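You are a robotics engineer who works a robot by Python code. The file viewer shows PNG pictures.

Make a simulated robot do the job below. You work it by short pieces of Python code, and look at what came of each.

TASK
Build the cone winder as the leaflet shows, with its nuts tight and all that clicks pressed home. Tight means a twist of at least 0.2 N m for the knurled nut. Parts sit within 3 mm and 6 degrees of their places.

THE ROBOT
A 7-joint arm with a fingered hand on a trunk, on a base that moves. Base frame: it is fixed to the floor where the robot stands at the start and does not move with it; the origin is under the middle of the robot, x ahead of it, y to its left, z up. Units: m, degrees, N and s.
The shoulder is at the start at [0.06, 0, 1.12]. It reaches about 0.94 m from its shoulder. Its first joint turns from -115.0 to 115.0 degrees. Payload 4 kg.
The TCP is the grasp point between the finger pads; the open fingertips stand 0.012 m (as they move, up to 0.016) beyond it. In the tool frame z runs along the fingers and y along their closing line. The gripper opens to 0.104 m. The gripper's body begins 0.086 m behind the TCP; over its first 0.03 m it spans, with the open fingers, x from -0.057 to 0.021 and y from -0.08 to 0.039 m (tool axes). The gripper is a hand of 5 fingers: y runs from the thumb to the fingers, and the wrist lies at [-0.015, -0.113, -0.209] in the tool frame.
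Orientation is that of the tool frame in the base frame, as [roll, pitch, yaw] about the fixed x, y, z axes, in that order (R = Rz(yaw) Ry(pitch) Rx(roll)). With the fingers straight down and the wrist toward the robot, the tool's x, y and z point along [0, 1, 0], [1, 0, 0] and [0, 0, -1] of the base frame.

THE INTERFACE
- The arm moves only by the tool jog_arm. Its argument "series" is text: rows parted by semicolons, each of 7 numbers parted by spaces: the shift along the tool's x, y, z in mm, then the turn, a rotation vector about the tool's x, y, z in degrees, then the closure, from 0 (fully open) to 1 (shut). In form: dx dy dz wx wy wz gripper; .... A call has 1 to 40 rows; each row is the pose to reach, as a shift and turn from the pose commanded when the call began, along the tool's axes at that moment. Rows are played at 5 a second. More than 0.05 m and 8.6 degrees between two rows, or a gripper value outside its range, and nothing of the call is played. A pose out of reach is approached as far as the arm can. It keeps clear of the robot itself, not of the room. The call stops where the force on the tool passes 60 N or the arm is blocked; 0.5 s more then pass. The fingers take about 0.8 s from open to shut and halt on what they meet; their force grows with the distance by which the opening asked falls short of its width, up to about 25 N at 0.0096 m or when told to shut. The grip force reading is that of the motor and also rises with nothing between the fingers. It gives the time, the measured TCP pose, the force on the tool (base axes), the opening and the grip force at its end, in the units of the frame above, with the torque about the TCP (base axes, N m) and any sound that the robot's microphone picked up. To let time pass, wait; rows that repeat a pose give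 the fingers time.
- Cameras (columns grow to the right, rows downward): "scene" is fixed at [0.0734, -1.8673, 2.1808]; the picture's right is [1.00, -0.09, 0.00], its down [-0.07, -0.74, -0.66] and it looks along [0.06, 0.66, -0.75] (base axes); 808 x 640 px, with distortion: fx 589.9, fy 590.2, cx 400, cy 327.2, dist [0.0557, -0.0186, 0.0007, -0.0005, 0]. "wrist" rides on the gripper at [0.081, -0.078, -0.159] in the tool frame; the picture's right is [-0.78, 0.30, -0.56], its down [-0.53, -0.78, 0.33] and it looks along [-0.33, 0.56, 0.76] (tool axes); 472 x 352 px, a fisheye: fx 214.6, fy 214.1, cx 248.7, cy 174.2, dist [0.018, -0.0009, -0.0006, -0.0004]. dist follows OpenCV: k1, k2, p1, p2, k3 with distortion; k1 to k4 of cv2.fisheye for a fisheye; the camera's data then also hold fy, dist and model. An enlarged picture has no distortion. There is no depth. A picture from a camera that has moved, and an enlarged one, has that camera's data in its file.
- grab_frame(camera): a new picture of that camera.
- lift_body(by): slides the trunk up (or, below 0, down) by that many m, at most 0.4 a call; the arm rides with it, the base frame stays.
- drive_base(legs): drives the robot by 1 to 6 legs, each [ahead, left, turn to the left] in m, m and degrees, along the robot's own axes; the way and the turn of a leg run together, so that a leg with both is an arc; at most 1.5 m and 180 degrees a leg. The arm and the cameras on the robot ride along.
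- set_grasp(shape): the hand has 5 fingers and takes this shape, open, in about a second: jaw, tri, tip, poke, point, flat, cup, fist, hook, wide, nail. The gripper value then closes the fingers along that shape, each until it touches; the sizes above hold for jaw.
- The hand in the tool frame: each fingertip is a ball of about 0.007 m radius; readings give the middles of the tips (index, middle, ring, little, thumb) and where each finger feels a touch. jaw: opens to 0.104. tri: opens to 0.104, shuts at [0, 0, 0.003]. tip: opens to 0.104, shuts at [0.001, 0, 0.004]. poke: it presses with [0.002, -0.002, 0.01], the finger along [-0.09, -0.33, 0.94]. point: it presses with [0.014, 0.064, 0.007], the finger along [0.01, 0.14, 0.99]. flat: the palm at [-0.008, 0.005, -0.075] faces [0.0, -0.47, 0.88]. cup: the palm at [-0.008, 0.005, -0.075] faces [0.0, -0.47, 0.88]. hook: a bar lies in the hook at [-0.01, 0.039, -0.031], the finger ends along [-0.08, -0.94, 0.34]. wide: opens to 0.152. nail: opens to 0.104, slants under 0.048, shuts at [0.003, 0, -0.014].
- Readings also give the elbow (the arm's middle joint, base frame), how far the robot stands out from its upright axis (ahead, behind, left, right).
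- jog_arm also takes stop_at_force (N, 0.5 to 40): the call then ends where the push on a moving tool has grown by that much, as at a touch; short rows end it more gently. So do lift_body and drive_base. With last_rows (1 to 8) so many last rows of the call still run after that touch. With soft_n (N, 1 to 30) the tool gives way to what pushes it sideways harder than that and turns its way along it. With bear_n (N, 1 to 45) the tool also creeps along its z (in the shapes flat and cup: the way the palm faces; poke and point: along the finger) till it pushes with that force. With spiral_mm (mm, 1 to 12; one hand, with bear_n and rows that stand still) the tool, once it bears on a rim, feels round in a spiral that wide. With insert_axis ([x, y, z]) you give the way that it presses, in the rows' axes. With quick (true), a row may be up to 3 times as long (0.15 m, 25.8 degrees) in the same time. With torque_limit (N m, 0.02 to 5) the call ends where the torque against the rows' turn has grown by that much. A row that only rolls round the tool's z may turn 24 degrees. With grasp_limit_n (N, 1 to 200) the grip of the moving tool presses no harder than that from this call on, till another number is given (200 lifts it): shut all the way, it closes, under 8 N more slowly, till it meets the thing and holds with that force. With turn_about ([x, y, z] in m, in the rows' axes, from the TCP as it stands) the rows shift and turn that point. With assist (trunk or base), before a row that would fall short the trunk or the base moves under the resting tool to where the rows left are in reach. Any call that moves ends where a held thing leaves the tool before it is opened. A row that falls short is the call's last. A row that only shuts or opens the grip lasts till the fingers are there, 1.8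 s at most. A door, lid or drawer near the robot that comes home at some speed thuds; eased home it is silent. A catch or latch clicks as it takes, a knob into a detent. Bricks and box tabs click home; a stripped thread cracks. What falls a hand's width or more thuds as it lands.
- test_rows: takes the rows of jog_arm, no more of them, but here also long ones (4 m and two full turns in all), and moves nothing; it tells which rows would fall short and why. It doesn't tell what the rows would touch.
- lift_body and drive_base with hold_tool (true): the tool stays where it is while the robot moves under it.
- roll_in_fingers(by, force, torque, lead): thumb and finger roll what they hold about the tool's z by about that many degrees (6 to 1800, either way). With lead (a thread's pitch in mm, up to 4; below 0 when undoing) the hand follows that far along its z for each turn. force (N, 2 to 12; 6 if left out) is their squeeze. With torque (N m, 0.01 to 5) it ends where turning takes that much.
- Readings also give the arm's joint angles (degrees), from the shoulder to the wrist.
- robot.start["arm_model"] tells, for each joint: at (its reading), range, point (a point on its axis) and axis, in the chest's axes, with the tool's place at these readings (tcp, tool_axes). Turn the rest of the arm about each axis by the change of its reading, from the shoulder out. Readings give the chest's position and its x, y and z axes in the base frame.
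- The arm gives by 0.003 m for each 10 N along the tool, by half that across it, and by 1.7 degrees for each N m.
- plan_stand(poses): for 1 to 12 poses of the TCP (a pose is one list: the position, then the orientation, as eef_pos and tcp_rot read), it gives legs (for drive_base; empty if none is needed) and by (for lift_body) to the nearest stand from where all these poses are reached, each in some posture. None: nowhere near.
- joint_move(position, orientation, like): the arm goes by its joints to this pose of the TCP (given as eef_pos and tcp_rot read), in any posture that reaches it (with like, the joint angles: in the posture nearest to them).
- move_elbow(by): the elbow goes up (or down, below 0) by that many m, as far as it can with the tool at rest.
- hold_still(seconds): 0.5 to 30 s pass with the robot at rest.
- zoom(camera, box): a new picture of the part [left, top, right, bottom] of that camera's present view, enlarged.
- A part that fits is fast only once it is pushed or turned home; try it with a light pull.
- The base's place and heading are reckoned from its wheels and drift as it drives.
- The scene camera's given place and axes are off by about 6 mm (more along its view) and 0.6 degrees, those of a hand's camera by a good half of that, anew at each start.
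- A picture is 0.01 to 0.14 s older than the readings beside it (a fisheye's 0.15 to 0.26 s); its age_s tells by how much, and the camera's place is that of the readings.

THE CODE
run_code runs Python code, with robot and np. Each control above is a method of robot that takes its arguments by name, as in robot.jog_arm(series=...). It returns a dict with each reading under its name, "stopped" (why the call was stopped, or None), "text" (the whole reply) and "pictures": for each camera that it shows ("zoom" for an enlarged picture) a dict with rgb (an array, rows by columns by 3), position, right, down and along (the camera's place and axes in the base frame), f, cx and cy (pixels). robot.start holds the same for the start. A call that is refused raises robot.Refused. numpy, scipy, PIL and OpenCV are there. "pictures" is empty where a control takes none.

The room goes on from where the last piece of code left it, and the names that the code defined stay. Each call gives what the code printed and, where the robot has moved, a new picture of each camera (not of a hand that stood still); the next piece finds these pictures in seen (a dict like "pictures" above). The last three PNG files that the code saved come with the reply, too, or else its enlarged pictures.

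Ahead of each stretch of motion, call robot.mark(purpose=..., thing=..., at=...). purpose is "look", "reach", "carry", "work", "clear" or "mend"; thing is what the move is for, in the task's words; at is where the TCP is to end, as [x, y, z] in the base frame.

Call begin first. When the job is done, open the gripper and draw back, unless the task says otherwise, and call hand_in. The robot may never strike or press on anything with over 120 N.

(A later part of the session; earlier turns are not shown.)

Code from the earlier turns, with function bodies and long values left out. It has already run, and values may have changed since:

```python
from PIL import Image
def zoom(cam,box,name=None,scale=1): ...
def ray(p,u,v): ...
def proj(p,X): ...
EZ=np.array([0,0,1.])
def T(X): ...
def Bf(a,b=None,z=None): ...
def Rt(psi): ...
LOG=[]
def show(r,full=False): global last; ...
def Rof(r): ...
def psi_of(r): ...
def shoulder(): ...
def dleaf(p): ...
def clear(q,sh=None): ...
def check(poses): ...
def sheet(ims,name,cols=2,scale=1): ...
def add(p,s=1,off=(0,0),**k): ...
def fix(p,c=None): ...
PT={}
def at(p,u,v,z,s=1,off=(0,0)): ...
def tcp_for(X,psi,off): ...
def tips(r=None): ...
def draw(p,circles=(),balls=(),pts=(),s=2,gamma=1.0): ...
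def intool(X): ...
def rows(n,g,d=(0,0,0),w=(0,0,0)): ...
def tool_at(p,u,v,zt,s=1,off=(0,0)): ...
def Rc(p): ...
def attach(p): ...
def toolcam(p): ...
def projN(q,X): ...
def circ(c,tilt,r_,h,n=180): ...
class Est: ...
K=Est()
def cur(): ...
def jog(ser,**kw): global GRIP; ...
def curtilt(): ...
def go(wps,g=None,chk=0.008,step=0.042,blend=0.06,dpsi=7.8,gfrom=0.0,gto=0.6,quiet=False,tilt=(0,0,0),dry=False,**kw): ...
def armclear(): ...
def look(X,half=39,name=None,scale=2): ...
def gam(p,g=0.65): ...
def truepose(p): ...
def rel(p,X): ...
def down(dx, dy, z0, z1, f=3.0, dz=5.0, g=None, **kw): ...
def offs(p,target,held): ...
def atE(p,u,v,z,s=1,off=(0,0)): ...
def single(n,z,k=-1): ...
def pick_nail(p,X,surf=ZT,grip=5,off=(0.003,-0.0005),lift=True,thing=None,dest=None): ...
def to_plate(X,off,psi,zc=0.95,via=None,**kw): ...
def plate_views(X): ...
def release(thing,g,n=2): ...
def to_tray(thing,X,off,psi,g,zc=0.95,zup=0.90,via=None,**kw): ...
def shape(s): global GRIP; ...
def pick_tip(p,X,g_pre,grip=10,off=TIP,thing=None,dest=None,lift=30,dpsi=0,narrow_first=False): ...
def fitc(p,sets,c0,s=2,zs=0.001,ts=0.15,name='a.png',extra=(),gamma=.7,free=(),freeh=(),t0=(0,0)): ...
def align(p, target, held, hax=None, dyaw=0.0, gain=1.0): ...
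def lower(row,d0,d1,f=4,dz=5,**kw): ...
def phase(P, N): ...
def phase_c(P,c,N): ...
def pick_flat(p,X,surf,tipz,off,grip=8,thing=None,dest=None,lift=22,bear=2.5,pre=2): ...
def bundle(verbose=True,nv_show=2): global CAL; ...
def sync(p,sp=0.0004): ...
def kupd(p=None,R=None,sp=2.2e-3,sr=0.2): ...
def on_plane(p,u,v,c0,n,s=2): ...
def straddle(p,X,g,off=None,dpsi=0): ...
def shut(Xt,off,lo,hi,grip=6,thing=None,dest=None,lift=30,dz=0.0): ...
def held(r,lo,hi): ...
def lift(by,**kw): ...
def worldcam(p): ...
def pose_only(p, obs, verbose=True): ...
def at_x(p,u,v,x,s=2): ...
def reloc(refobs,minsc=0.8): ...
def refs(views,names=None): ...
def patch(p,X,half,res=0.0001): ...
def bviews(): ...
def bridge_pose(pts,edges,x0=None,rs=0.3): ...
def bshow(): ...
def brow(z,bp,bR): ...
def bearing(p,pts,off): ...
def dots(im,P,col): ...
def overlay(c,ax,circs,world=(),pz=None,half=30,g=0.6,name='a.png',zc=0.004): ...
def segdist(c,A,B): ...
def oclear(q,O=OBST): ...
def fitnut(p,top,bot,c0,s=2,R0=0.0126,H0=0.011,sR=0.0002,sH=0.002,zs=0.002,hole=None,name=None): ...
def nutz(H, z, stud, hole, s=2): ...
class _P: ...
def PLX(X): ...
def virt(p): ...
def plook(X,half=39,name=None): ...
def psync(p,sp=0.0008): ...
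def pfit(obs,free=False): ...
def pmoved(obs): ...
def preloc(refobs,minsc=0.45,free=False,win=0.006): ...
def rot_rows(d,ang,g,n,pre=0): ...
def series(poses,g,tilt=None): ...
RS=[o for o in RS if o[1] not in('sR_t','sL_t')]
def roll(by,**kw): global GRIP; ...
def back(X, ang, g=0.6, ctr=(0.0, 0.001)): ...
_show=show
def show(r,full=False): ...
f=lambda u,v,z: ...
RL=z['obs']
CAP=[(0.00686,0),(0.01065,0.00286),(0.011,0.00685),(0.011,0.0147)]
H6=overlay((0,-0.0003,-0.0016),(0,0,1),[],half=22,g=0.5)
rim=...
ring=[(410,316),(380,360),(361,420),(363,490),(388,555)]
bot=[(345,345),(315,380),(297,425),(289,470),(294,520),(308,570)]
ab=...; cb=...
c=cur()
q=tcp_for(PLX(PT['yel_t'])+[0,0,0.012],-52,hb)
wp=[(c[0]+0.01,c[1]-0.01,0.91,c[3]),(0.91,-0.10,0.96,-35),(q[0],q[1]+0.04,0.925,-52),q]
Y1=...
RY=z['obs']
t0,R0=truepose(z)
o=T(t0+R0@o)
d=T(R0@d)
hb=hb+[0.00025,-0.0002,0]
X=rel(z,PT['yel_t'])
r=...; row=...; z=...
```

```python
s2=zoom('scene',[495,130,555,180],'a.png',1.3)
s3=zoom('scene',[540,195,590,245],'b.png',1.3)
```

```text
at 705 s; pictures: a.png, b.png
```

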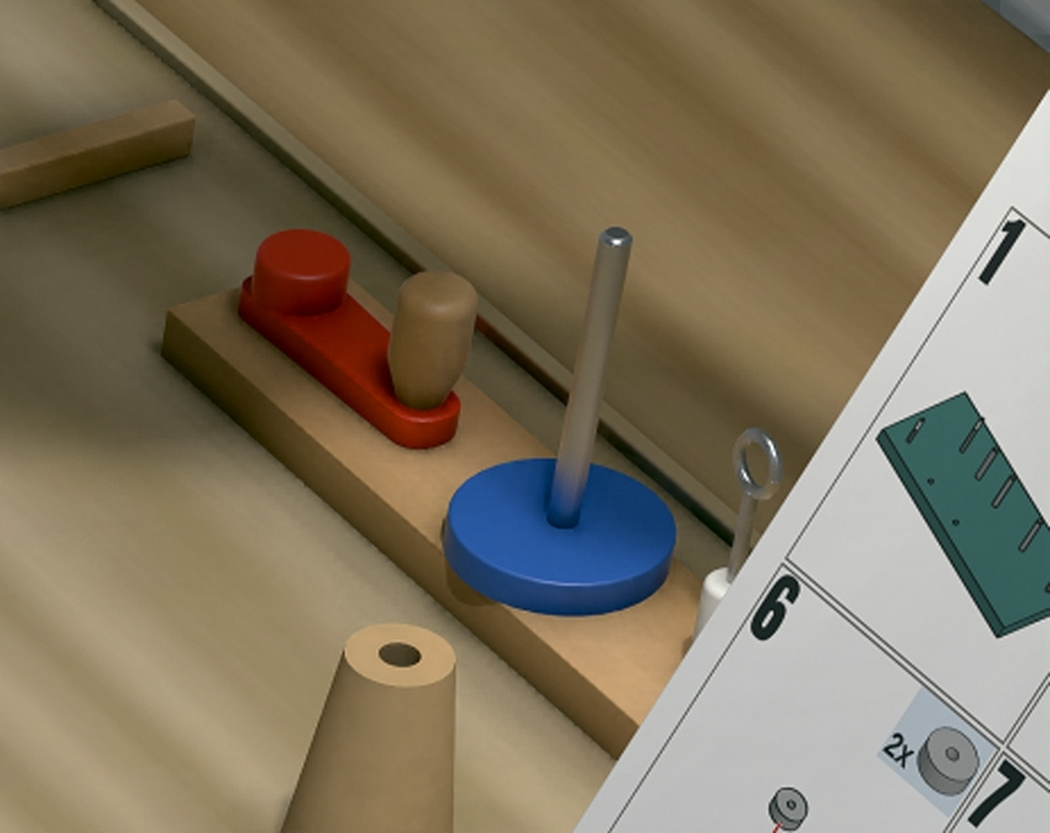

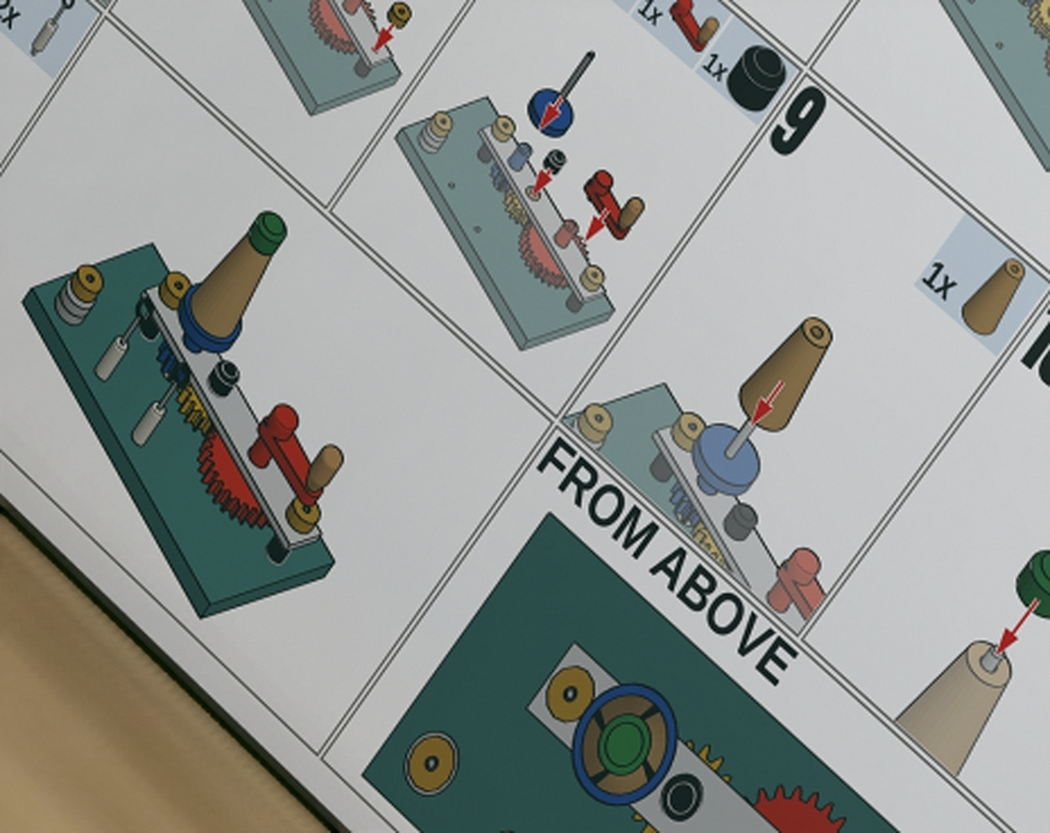

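```python
import inspect
print(cur()); print({k:np.round(v,4) for k,v in PT.items()})
```

```text
[  0.9557  -0.4721   0.8357 -51.7704]
{'blue_t': array([ 0.9551, -0.4295,  0.8331]), 'cBL': array([ 1.0098, -0.3216,  0.7941]), 'cFL': array([ 0.8599, -0.3213,  0.7941]), 'cFR': array([ 0.8598, -0.6213,  0.7941]), 'conetop': array([ 0.6965, -0.1872,  0.8568]), 'h1': array([ 0.883 , -0.4093,  0.7941]), 'h2': array([ 0.8829, -0.4714,  0.7942]), 'nut1': array([ 0.7505, -0.2355,  0.8008]), 'red_t': array([ 0.955 , -0.5375,  0.8331]), 'sleeve1': array([ 0.6423, -0.1934,  0.811 ]), 'spindle': array([ 0.8118, -0.1007,  0.8887]), 'yel_t': array([ 0.9551, -0.4715,  0.8331]), 'bc1': array([0.6664, 0.027 , 0.7933]), 'bc2': array([0.6289, 0.0282, 0.7932]), 'bh5': array([0.6482, 0.0426, 0.7932]), 'redtop': array([ 0.7092, -0.0522,  0.8284]), 'sp1': array([ 0.6051, -0.0772,  0.7949]), 'cBR': array([ 1.0098, -0.6216,  0.794 ]), 'sL_t': array([ 0.9552, -0.3892,  0.8382]), 'sR_t': array([ 0.9549, -0.5994,  0.8383]), 'ten_t': array([ 0.887 , -0.3491,  0.8243]), 'black': array([0.7024, 0.1633, 0.8016]), 'nut3': array([0.815 , 0.3286, 0.8008]), 'sleeve2': array([0.846 , 0.2432, 0.8111]), 'sp3': array([0.8006, 0.1954, 0.7949]), 'yellow': array([0.751 , 0.2604, 0.8081]), 'bh1': array([0.6546, 0.2525, 0.7932]), 'bh2': array([0.6531, 0.2126, 0.7933]), 'bh3': array([0.6518, 0.1706, 0.7933]), 'bh4': array([0.6499, 0.1047, 0.7932]), 'bc3': array([0.6363, 0.268 , 0.7931]), 'bc4': array([0.674 , 0.2666, 0.7932]), 'disc2': array([0.6611, 0.3441, 0.7937]), 'eye1': array([ 0.8125, -0.1656,  0.8631]), 'eye2': array([ 0.8127, -0.2155,  0.8635]), 'nut2': array([0.596 , 0.2053, 0.8007]), 'disc1': array([0.5954, 0.3367, 0.7943]), 'green': array([0.7204, 0.0817, 0.8014]), 'disc2_old': array([0.6614, 0.344 , 0.7943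]), 'disc1_old': array([0.5956, 0.3367, 0.7942]), 'nut1_old': array([ 0.7505, -0.2355,  0.8008]), 'redhub': array([ 0.9547, -0.5369,  0.8443]), 'bluehub': array([ 0.9553, -0.4294,  0.8443])}
at 705 s; pictures: none, as the robot has not moved
```

```python
sc=robot.grab_frame(camera='scene')['pictures']['scene']
Image.fromarray(sc['rgb']).save('c.png')
u,v=proj(sc,Bf((0.81,-0.08,0.83))); print(u,v)
z1=zoom('scene',[int(u-50),int(v-50),int(u+50),int(v+50)],'a.png',2)
u,v=proj(sc,Bf((0.70,-0.5,0.92))); print(u,v)
z2=zoom('scene',[int(u-85),int(v-70),int(u+85),int(v+70)],'b.png',2)
```

```text
524.8105572626869 154.3137782966459
571.7382513770838 198.7370568144003
at 705 s; pictures: c.png, a.png, b.png
```

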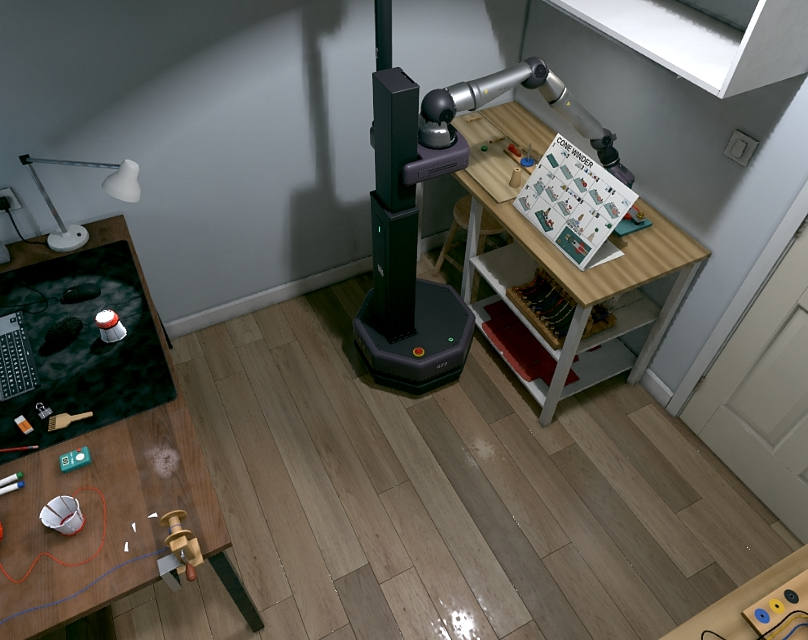

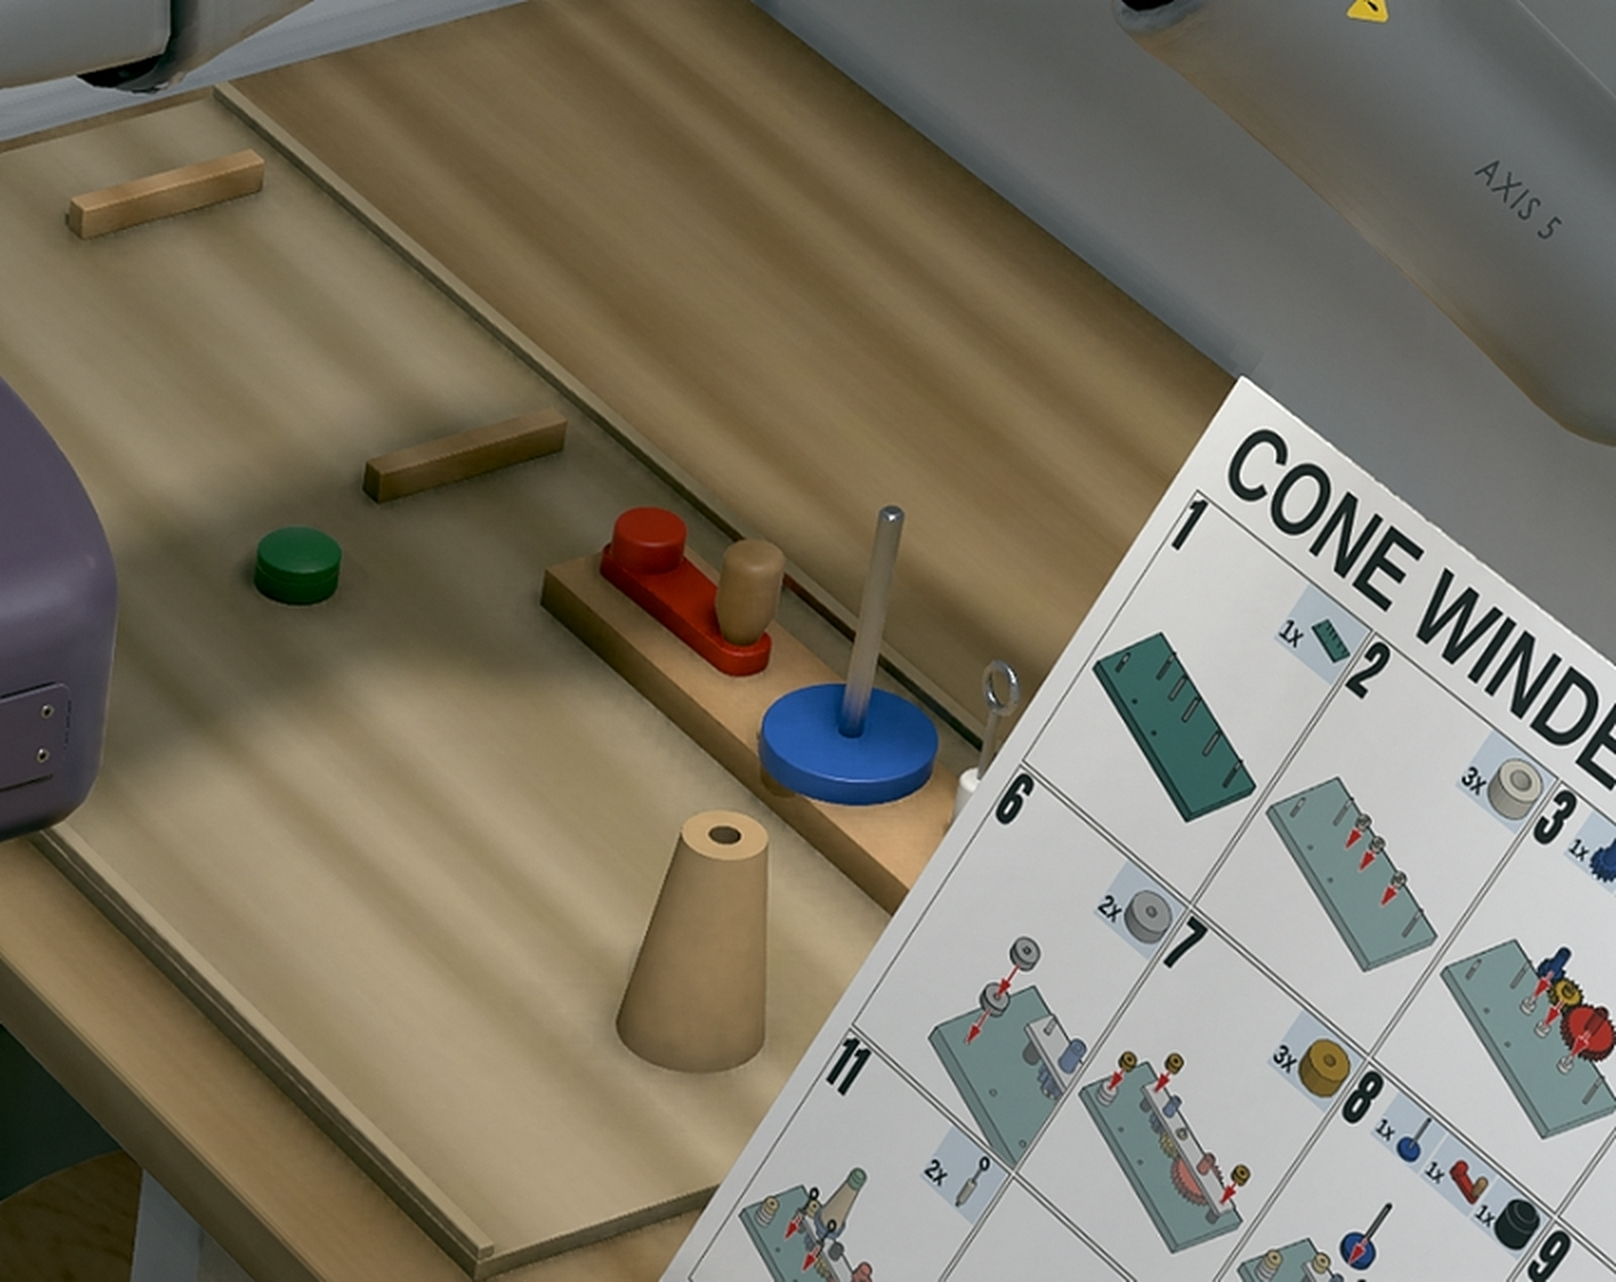

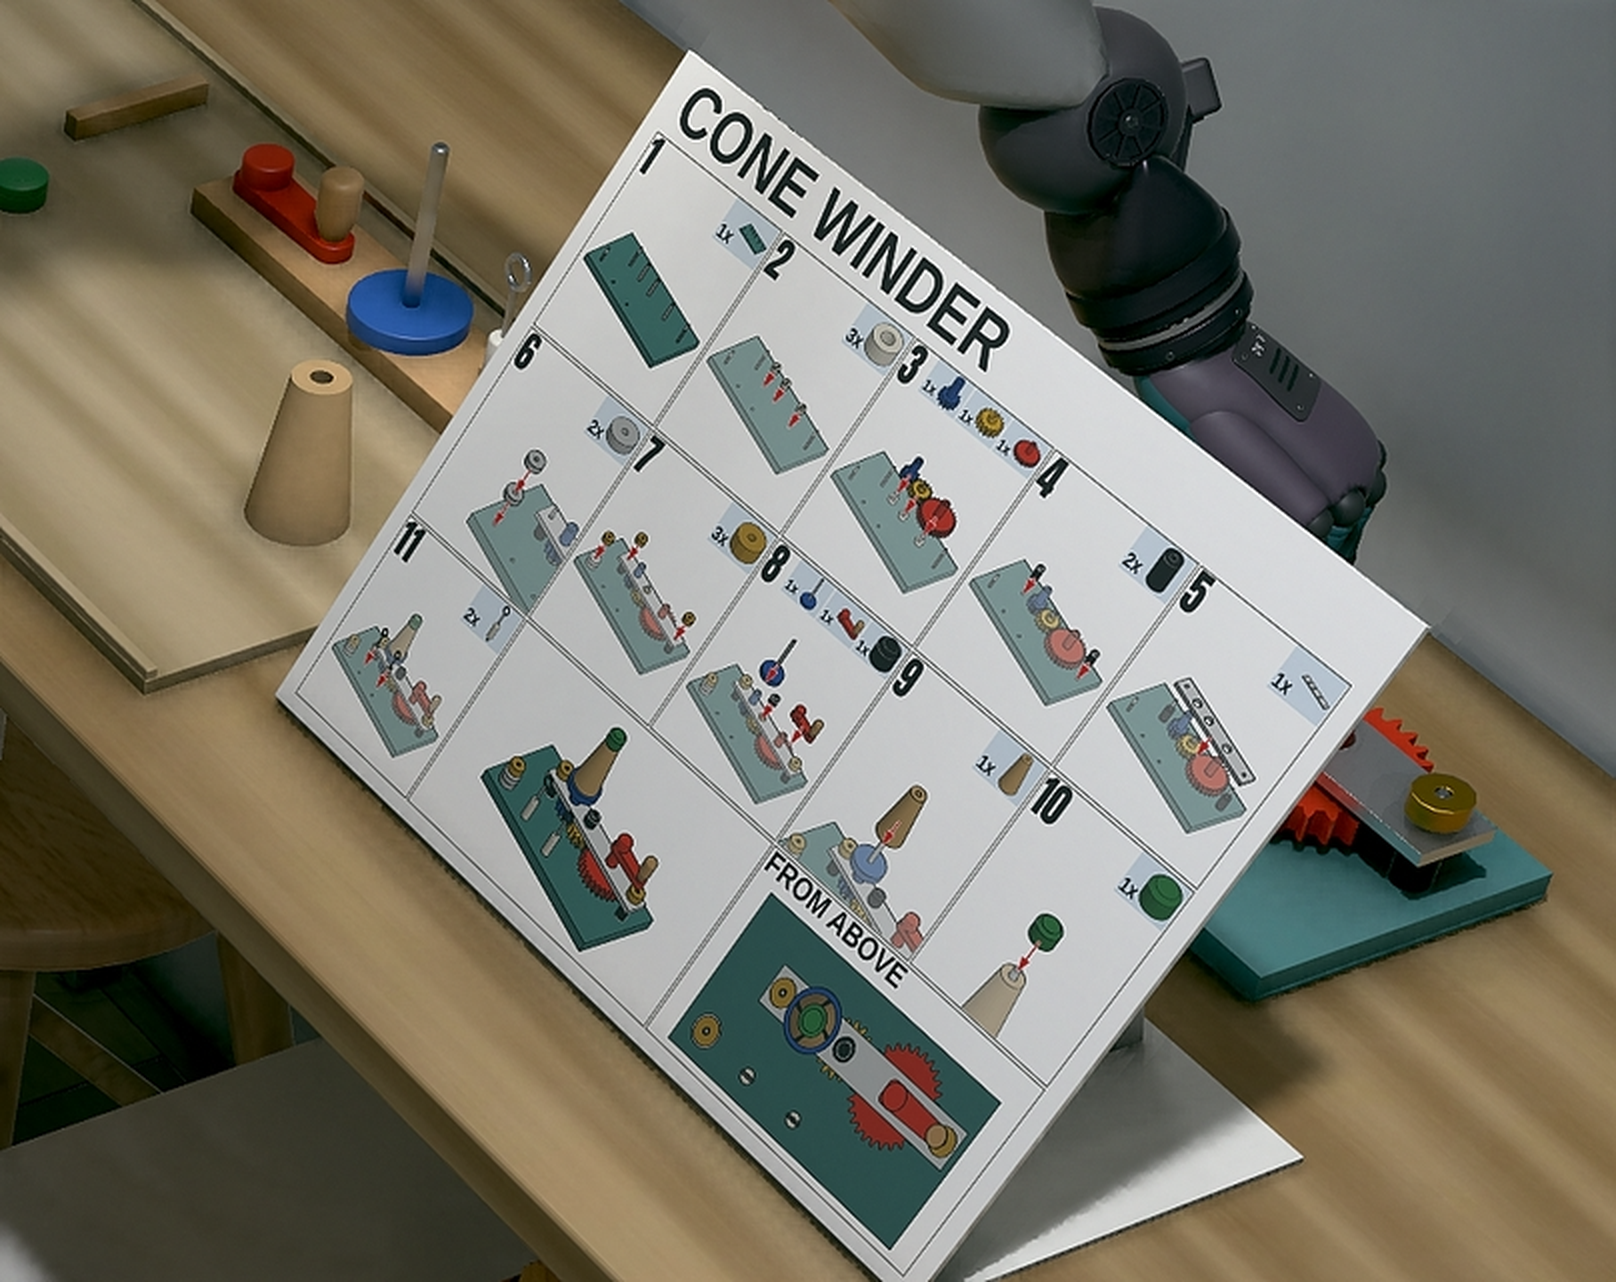

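```python
print(last['fingertips'], last.get('touch'))
u,v=proj(sc,Bf((0.81,-0.02,0.82))); print(u,v)
zc=zoom('scene',[int(u-24),int(v-20),int(u+24),int(v+20)],'a.png',2)
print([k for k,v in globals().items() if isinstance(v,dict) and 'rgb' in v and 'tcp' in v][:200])
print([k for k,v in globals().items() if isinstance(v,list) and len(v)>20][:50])
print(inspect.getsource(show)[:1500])
```

```text
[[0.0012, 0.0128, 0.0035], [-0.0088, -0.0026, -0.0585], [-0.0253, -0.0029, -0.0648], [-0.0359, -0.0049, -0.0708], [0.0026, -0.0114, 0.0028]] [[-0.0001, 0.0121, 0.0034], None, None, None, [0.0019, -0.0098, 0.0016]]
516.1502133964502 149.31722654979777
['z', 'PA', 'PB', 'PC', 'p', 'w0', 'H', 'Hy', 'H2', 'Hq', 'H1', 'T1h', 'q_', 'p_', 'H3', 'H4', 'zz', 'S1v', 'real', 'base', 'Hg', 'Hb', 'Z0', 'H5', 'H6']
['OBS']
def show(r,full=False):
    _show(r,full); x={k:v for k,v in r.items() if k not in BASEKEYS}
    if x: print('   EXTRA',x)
at 705 s; pictures: a.png
```

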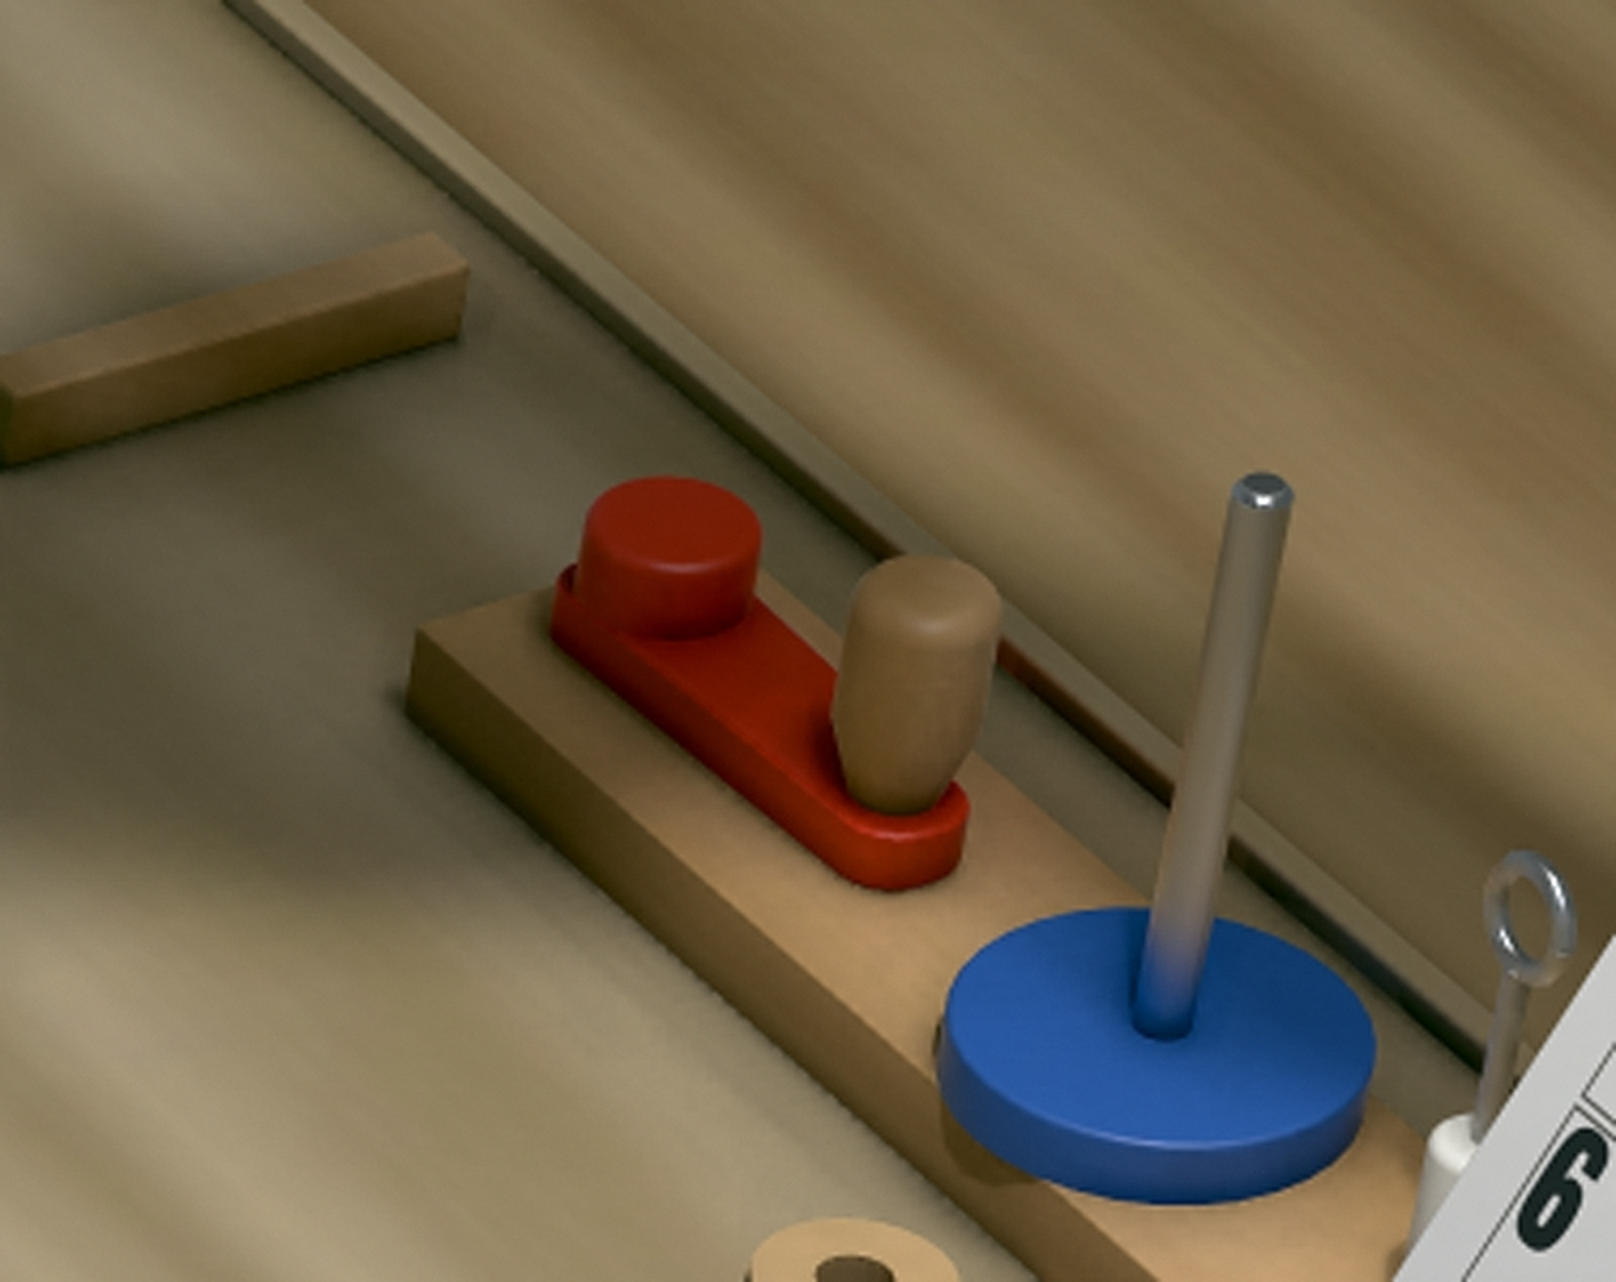

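```python
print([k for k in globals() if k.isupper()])
for k in ['TRI','TIP','JAW','CAP']:
    if k in globals(): print(k,globals()[k])
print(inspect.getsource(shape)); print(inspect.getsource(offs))
print(last['joint angles'], shoulder())
q=cur()
go([(q[0],q[1],0.93,-52),(0.91,-0.15,0.97,-30),(0.813,0.0145,0.95,0),(0.813,0.0145,0.86,0)],g=0.55,dry=True)
```

```text
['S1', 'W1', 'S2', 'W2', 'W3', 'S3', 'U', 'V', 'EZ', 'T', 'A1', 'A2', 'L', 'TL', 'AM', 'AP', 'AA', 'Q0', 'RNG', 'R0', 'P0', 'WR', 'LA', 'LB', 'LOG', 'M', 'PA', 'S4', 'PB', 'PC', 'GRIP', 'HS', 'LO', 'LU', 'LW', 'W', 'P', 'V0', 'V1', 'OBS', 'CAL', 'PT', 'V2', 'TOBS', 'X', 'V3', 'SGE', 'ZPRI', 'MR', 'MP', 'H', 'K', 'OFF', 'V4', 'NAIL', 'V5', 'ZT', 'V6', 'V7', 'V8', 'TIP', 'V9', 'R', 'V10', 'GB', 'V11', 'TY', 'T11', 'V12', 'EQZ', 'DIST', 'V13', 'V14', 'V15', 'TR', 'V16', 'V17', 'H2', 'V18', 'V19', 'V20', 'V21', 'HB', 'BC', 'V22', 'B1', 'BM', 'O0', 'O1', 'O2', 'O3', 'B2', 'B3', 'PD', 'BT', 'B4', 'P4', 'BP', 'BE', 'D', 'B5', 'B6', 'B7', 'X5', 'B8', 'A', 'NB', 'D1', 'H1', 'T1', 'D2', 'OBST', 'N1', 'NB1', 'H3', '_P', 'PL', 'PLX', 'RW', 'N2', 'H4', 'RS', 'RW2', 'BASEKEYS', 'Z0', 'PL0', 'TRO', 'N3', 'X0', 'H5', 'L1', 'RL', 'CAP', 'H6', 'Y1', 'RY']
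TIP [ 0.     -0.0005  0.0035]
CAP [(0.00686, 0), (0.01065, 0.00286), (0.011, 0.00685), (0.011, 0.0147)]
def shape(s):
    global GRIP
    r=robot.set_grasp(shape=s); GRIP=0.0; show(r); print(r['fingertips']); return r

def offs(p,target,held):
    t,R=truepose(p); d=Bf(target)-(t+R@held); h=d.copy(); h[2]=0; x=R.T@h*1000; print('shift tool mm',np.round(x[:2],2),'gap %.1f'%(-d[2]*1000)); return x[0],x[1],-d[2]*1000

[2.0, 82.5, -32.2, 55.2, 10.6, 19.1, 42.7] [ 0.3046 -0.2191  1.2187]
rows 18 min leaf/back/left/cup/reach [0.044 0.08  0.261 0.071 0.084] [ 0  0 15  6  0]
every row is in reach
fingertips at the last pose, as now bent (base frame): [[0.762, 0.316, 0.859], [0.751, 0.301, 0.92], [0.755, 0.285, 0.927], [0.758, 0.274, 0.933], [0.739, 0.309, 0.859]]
at 705 s; pictures: scene, wrist
```

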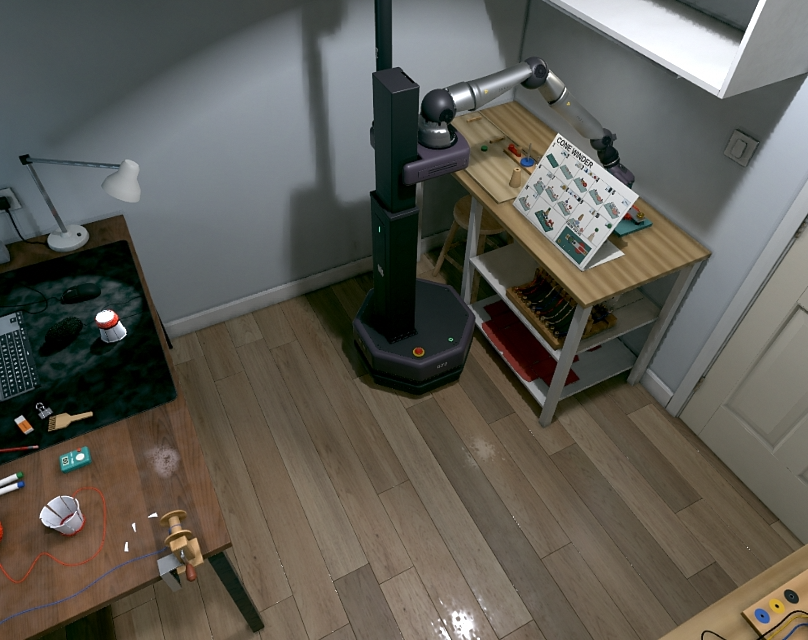

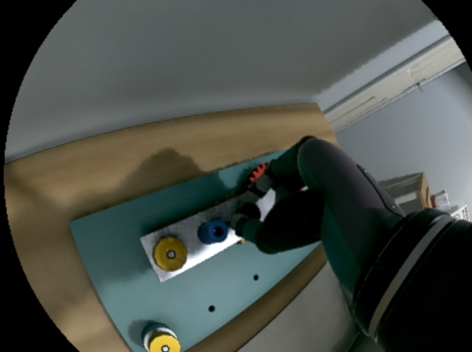

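```python
print(type(LOG),len(LOG)); print(LOG[0] if len(LOG) else None)
import itertools
def findtips(o,depth=0,seen_=set()):
    out=[]
    if isinstance(o,dict):
        if 'fingertips' in o: out.append(o['fingertips'])
    return out
for k,v in list(globals().items()):
    for t in findtips(v): print(k,t)
print(robot.start.keys())
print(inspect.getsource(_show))
```

```text
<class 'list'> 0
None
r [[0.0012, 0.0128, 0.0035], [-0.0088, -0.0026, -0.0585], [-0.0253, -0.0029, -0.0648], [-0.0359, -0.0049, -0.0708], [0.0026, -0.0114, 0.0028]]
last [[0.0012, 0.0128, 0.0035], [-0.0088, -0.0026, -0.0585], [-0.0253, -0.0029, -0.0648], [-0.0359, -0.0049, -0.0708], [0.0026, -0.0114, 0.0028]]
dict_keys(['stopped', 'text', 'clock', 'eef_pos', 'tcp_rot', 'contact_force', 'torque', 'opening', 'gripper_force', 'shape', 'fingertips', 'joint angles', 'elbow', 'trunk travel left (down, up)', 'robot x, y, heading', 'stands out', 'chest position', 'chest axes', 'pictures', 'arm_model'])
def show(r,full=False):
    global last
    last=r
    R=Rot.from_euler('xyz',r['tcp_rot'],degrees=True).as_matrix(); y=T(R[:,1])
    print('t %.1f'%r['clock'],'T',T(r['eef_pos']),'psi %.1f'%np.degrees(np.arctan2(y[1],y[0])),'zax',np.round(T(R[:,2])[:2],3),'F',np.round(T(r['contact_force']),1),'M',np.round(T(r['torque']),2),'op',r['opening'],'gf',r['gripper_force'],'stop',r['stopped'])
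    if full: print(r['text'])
at 705 s; pictures: none, as the robot has not moved
```

```python
release('black cap',0.64)
q=cur()
robot.mark(purpose='reach',thing='crank',at=Bf(0.813,0.0145,0.818).tolist())
r=go([(q[0],q[1],0.945,-52),(0.91,-0.15,0.97,-30),(0.813,0.0145,0.95,0),(0.813,0.0145,0.862,0)],g=0.64,blend=0.05)
r=shape('tri')
Hc=look((0.813,-0.012,0.815),50,'a.png',2)
```

```text
t 706.2 T [ 0.9559 -0.4734  0.8376] psi -51.8 zax [-0.008 -0.004] F [-0.7  0.2  0. ] M [-0.04 -0.03  0.01] op 0.0401 gf 0.2 stop None
   est [  0.9557  -0.4723   0.836  -51.7745] innov mm [ 0.2 -1.3  1.9]
rows 18 min leaf/back/left/cup/reach [0.044 0.08  0.261 0.068 0.084] [ 0  0 15  5  0]
t 710.3 T [0.8121 0.0145 0.8649] psi 0.0 zax [ 0.005 -0.002] F [0.  0.1 0.2] M [ 0.03  0.02 -0.02] op 0.0401 gf 0.2 stop None
   est [ 0.8127  0.0145  0.8629 -0.0015] innov mm [-0.9 -0.   2.9]
   q [-49.9, 64.8, -27.4, 95.2, 4.4, -6.1, 39.5] elbow [0.5041 0.0237 1.3684] ideal [ 0.5709 -0.0708  1.3896] armclear 0.256
t 711.2 T [0.8124 0.0144 0.865 ] psi 0.0 zax [ 0.007 -0.002] F [-0.9  0.1  0.1] M [-0.01  0.    0.01] op 0.0925 gf 0.1 stop None
[[0.0081, 0.0581, 0.0026], [-0.009, 0.0518, 0.0039], [-0.0256, -0.0066, -0.0556], [-0.0356, -0.0082, -0.0618], [-0.0009, -0.0583, 0.0023]]
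at 711 s; pictures: scene, wrist, a.png
```

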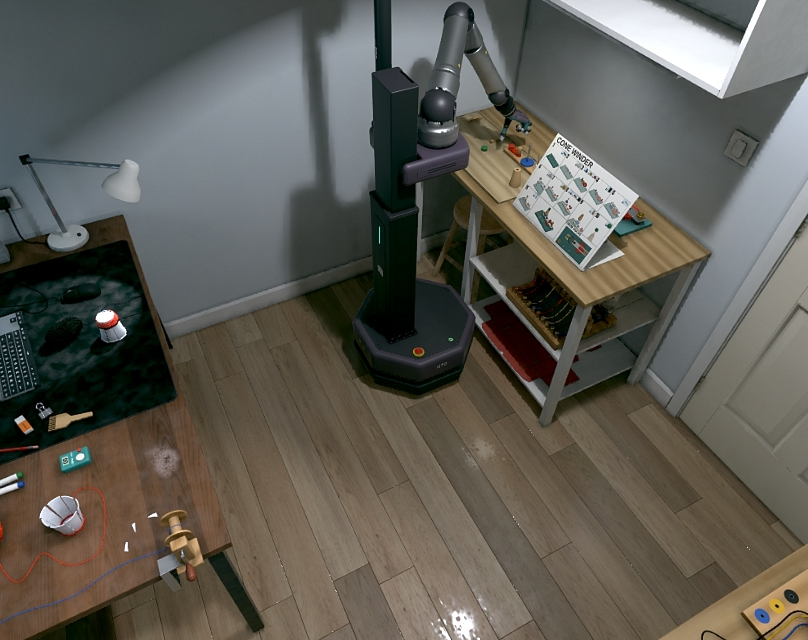

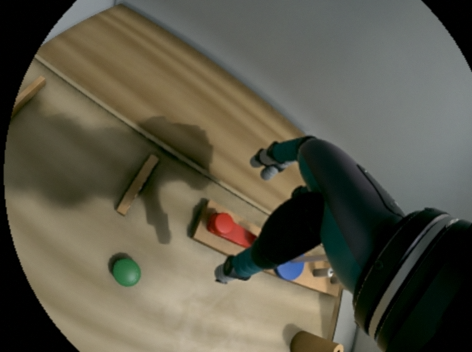

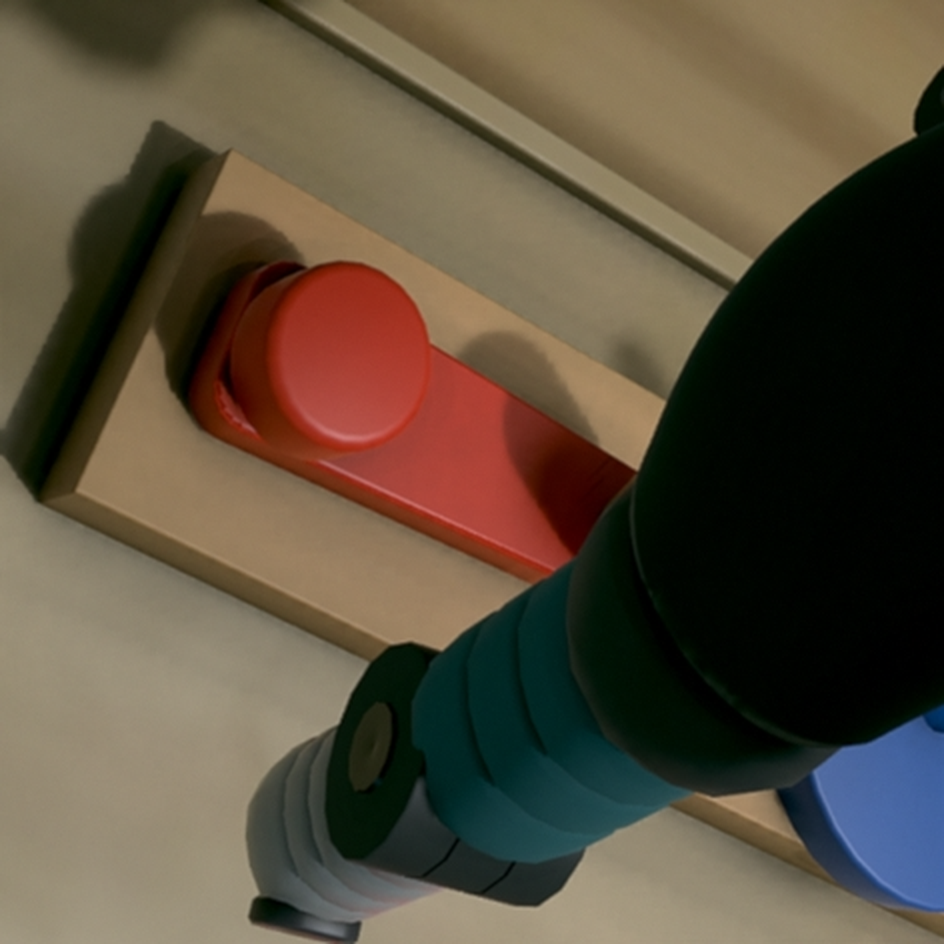

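```python
Hc2=look((0.813,0.012,0.815),26,'a.png',2)
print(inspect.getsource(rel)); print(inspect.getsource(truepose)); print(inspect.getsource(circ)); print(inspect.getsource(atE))
def wat(p,u,v,z,s=2):
    t,R=truepose(p); o,d=ray(fix(p),(u+.5)/s-.5,(v+.5)/s-.5); o=p['R'].T@(o-p['tcp']); d=p['R'].T@d; o=t+R@o; d=R@d
    return T(o+d*(z-o[2])/d[2])
print(wat(Hc,42,500,0.7863)); 
for z_ in (0.798,0.80,0.802,0.804): print(z_,wat(Hc,80,493,z_),wat(Hc,230,150,z_))
for z_ in (0.818,0.82,0.822,0.824): print(z_,wat(Hc,350,355,z_))
u,v=proj(sc,Bf((0.81,0.0,0.83)))
zc2=zoom('scene',[int(u-34),int(v-36),int(u+34),int(v+20)],'b.png',2)
```

```text
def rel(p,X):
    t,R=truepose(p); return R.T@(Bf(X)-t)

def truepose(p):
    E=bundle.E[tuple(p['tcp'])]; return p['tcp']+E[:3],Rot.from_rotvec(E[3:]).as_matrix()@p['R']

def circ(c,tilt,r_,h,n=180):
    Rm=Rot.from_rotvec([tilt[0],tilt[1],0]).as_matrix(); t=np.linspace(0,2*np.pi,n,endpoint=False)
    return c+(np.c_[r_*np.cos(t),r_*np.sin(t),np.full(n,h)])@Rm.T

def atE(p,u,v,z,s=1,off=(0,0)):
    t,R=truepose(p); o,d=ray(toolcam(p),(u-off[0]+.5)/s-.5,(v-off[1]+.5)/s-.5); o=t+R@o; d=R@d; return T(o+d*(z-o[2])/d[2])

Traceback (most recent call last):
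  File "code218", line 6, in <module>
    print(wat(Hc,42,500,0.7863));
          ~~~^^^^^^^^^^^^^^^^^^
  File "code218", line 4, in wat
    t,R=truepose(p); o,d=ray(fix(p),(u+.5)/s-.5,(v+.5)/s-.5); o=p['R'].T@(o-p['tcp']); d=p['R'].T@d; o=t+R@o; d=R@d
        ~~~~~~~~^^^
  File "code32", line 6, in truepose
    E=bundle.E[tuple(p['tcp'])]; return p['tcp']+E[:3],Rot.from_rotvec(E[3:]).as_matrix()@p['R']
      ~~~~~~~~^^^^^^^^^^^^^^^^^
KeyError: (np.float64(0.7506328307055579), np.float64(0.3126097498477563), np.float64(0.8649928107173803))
at 711 s; pictures: a.png
```

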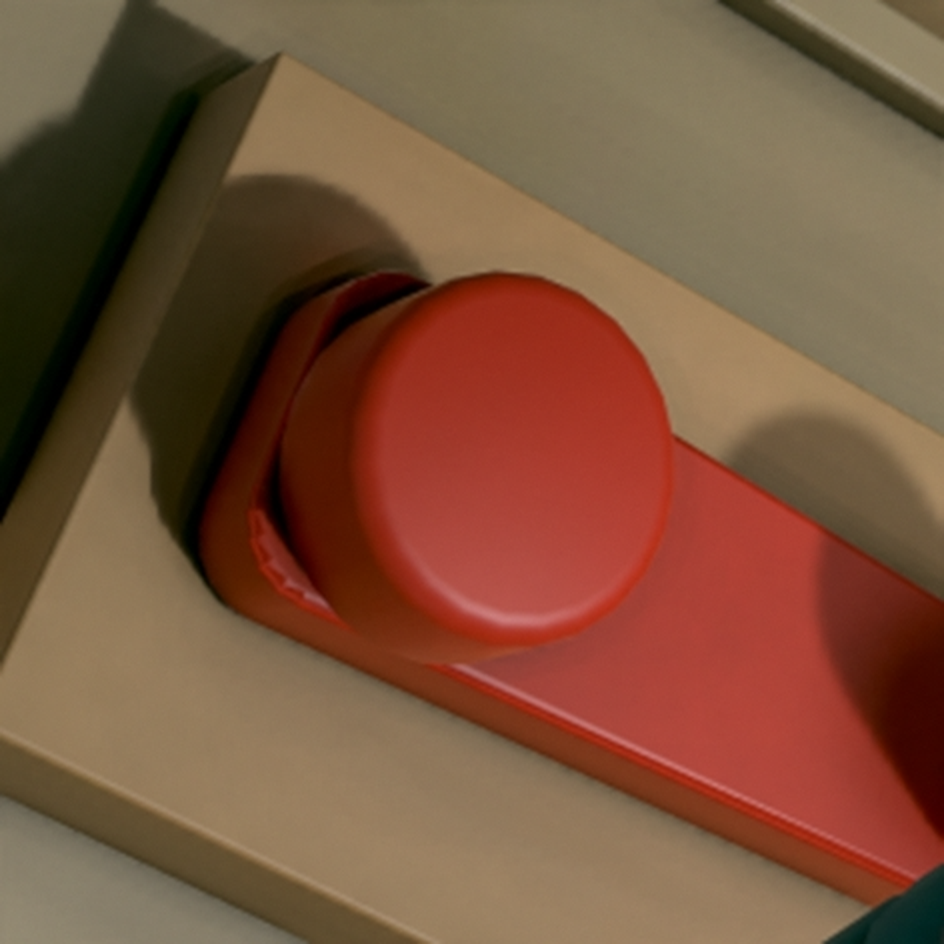

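```python
def kat(p,u,v,z,s=2):
    q=toolcam(p); o,d=ray(q,(u+.5)/s-.5,(v+.5)/s-.5); o=K.p+K.R@o; d=K.R@d
    return T(o+d*(z-o[2])/d[2])
print(kat(Hc,42,500,0.7863))
for z_ in (0.798,0.80,0.802,0.804): print(z_,kat(Hc,80,493,z_),kat(Hc,230,150,z_))
top=[(500,272),(560,283),(620,325),(660,390),(674,460),(665,520),(635,580),(590,625),(540,644),(470,630),(410,590),(368,520),(354,455),(365,385),(405,310)]
bot=[(280,460),(290,405),(315,355),(285,520),(310,580),(350,627),(420,660)]
for zt in (0.040,0.042,0.044):
    c,ax=fitc(Hc2,[(0.011,0.0008,top),(0.011,0.012,bot)],np.array([0,0,zt]),zs=0.0002,ts=0.002,name='a.png',free=(0,),freeh=(1,))
    print(T(K.p+K.R@c))
c,ax=fitc(Hc2,[(0.011,0.0008,top),(0.011,0.012,bot)],np.array([0,0,0.043]),zs=0.01,ts=0.002,name='a.png',freeh=(1,))
print(T(K.p+K.R@c))
for z_ in (0.808,0.81): print(kat(Hc2,676,435,z_),kat(Hc2,943,600,z_),kat(Hc2,450,668,z_),kat(Hc2,905,885,z_))
```

```text
[0.7853 0.0325 0.7863]
0.798 [0.7853 0.0317 0.798 ] [0.8351 0.0329 0.798 ]
0.8 [0.7849 0.0323 0.8   ] [0.8342 0.0335 0.8   ]
0.802 [0.7844 0.0328 0.802 ] [0.8333 0.034  0.802 ]
0.804 [0.7839 0.0334 0.804 ] [0.8324 0.0346 0.804 ]
centre mm [ 0.06 -4.43 39.97] axis [ 0.001 -0.     1.   ] rms px 1.52 r,h [(11.4, 0.8), (11.0, 12.7)]
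[0.8087 0.0148 0.8234]
centre mm [-0.76 -3.68 41.97] axis [ 0.001 -0.     1.   ] rms px 1.65 r,h [(11.51, 0.8), (11.0, 13.08)]
[0.8095 0.014  0.8214]
centre mm [-1.58 -2.93 43.97] axis [ 0.001 -0.     1.   ] rms px 1.78 r,h [(11.63, 0.8), (11.0, 13.46)]
[0.8102 0.0132 0.8194]
centre mm [ 3.06 -7.19 32.64] axis [ 0.001 -0.     1.   ] rms px 1.13 r,h [(11.0, 0.8), (11.0, 11.3)]
[0.8059 0.0178 0.8307]
[ 0.821  -0.0018  0.808 ] [ 0.8203 -0.0262  0.808 ] [0.7993 0.0077 0.808 ] [ 0.8008 -0.0301  0.808 ]
[ 0.8202 -0.0009  0.81  ] [ 0.8194 -0.0251  0.81  ] [0.7987 0.0086 0.81  ] [ 0.8002 -0.0289  0.81  ]
at 711 s; pictures: a.png
```

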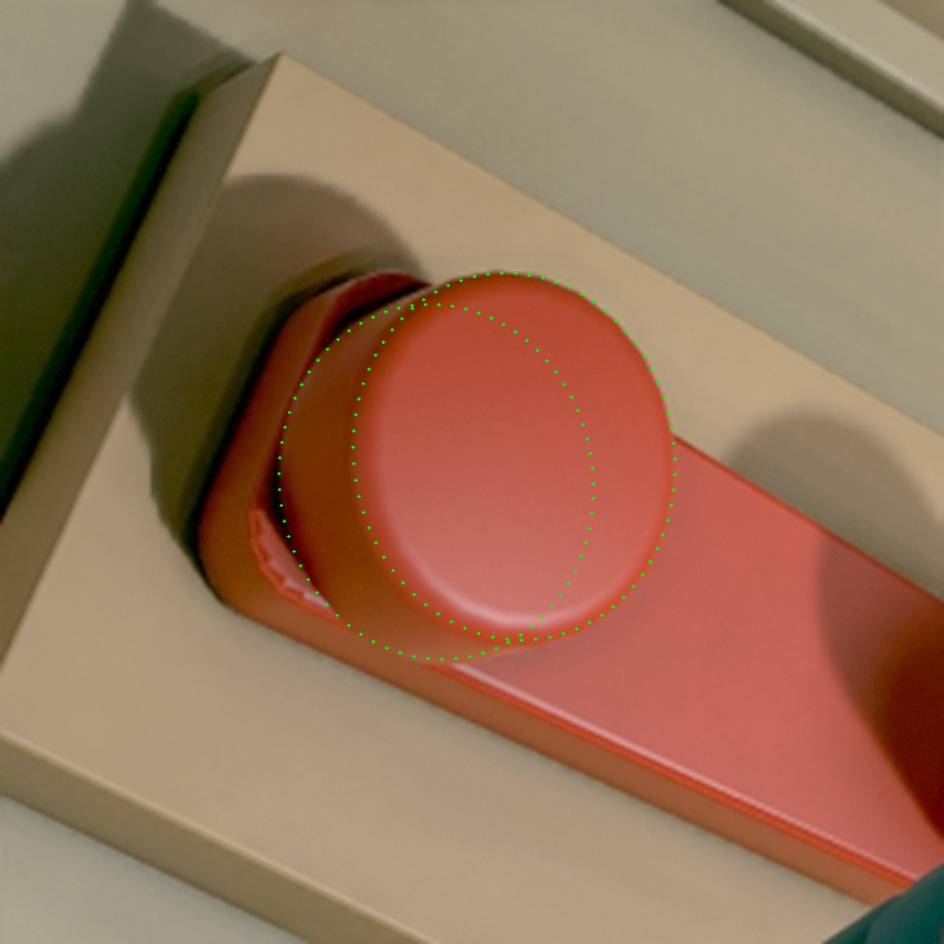

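```python
def descend(d,g,fr=(0.12,0.3,0.55,0.8,0.95,1),lat=(.5,1,1,1,1,1),gs=None,w=0,**kw):
    gs=gs or [g]*len(fr)
    v=K.R.T@(-EZ); 
    r=jog('; '.join('%.2f %.2f %.2f 0 0 %.2f %.4f'%(l*(d[0]-v[0]*d[2])+v[0]*d[2]*f,l*(d[1]-v[1]*d[2])+v[1]*d[2]*f,d[2]*f,w*l,gg) for f,l,gg in zip(fr,lat,gs)),**kw); print('   ',r['fingertips'],r.get('touch')); return r
r=descend((-0.3,-3.7,43.0),0.55,gs=[0.2,0.4,0.55,0.55,0.55,0.55])
Hc3=look(T(K.p+K.R@np.array([0,0,0.004])),34,'a.png',2)
```

```text
t 713.2 T [0.8096 0.0143 0.8225] psi 0.0 zax [ 0.007 -0.002] F [-0.  -0.1  1.1] M [-0.01  0.01 -0.01] op 0.0464 gf 0.1 stop None
   est [ 0.8095  0.0144  0.8208 -0.076 ] innov mm [ 0.1 -0.1  2.2]
    [[0.0081, 0.0302, 0.0038], [-0.0098, 0.0301, 0.0035], [-0.0251, -0.0065, -0.0548], [-0.0356, -0.0082, -0.0618], [0.0002, -0.0327, 0.0032]] None
at 713 s; pictures: scene, wrist, a.png
```

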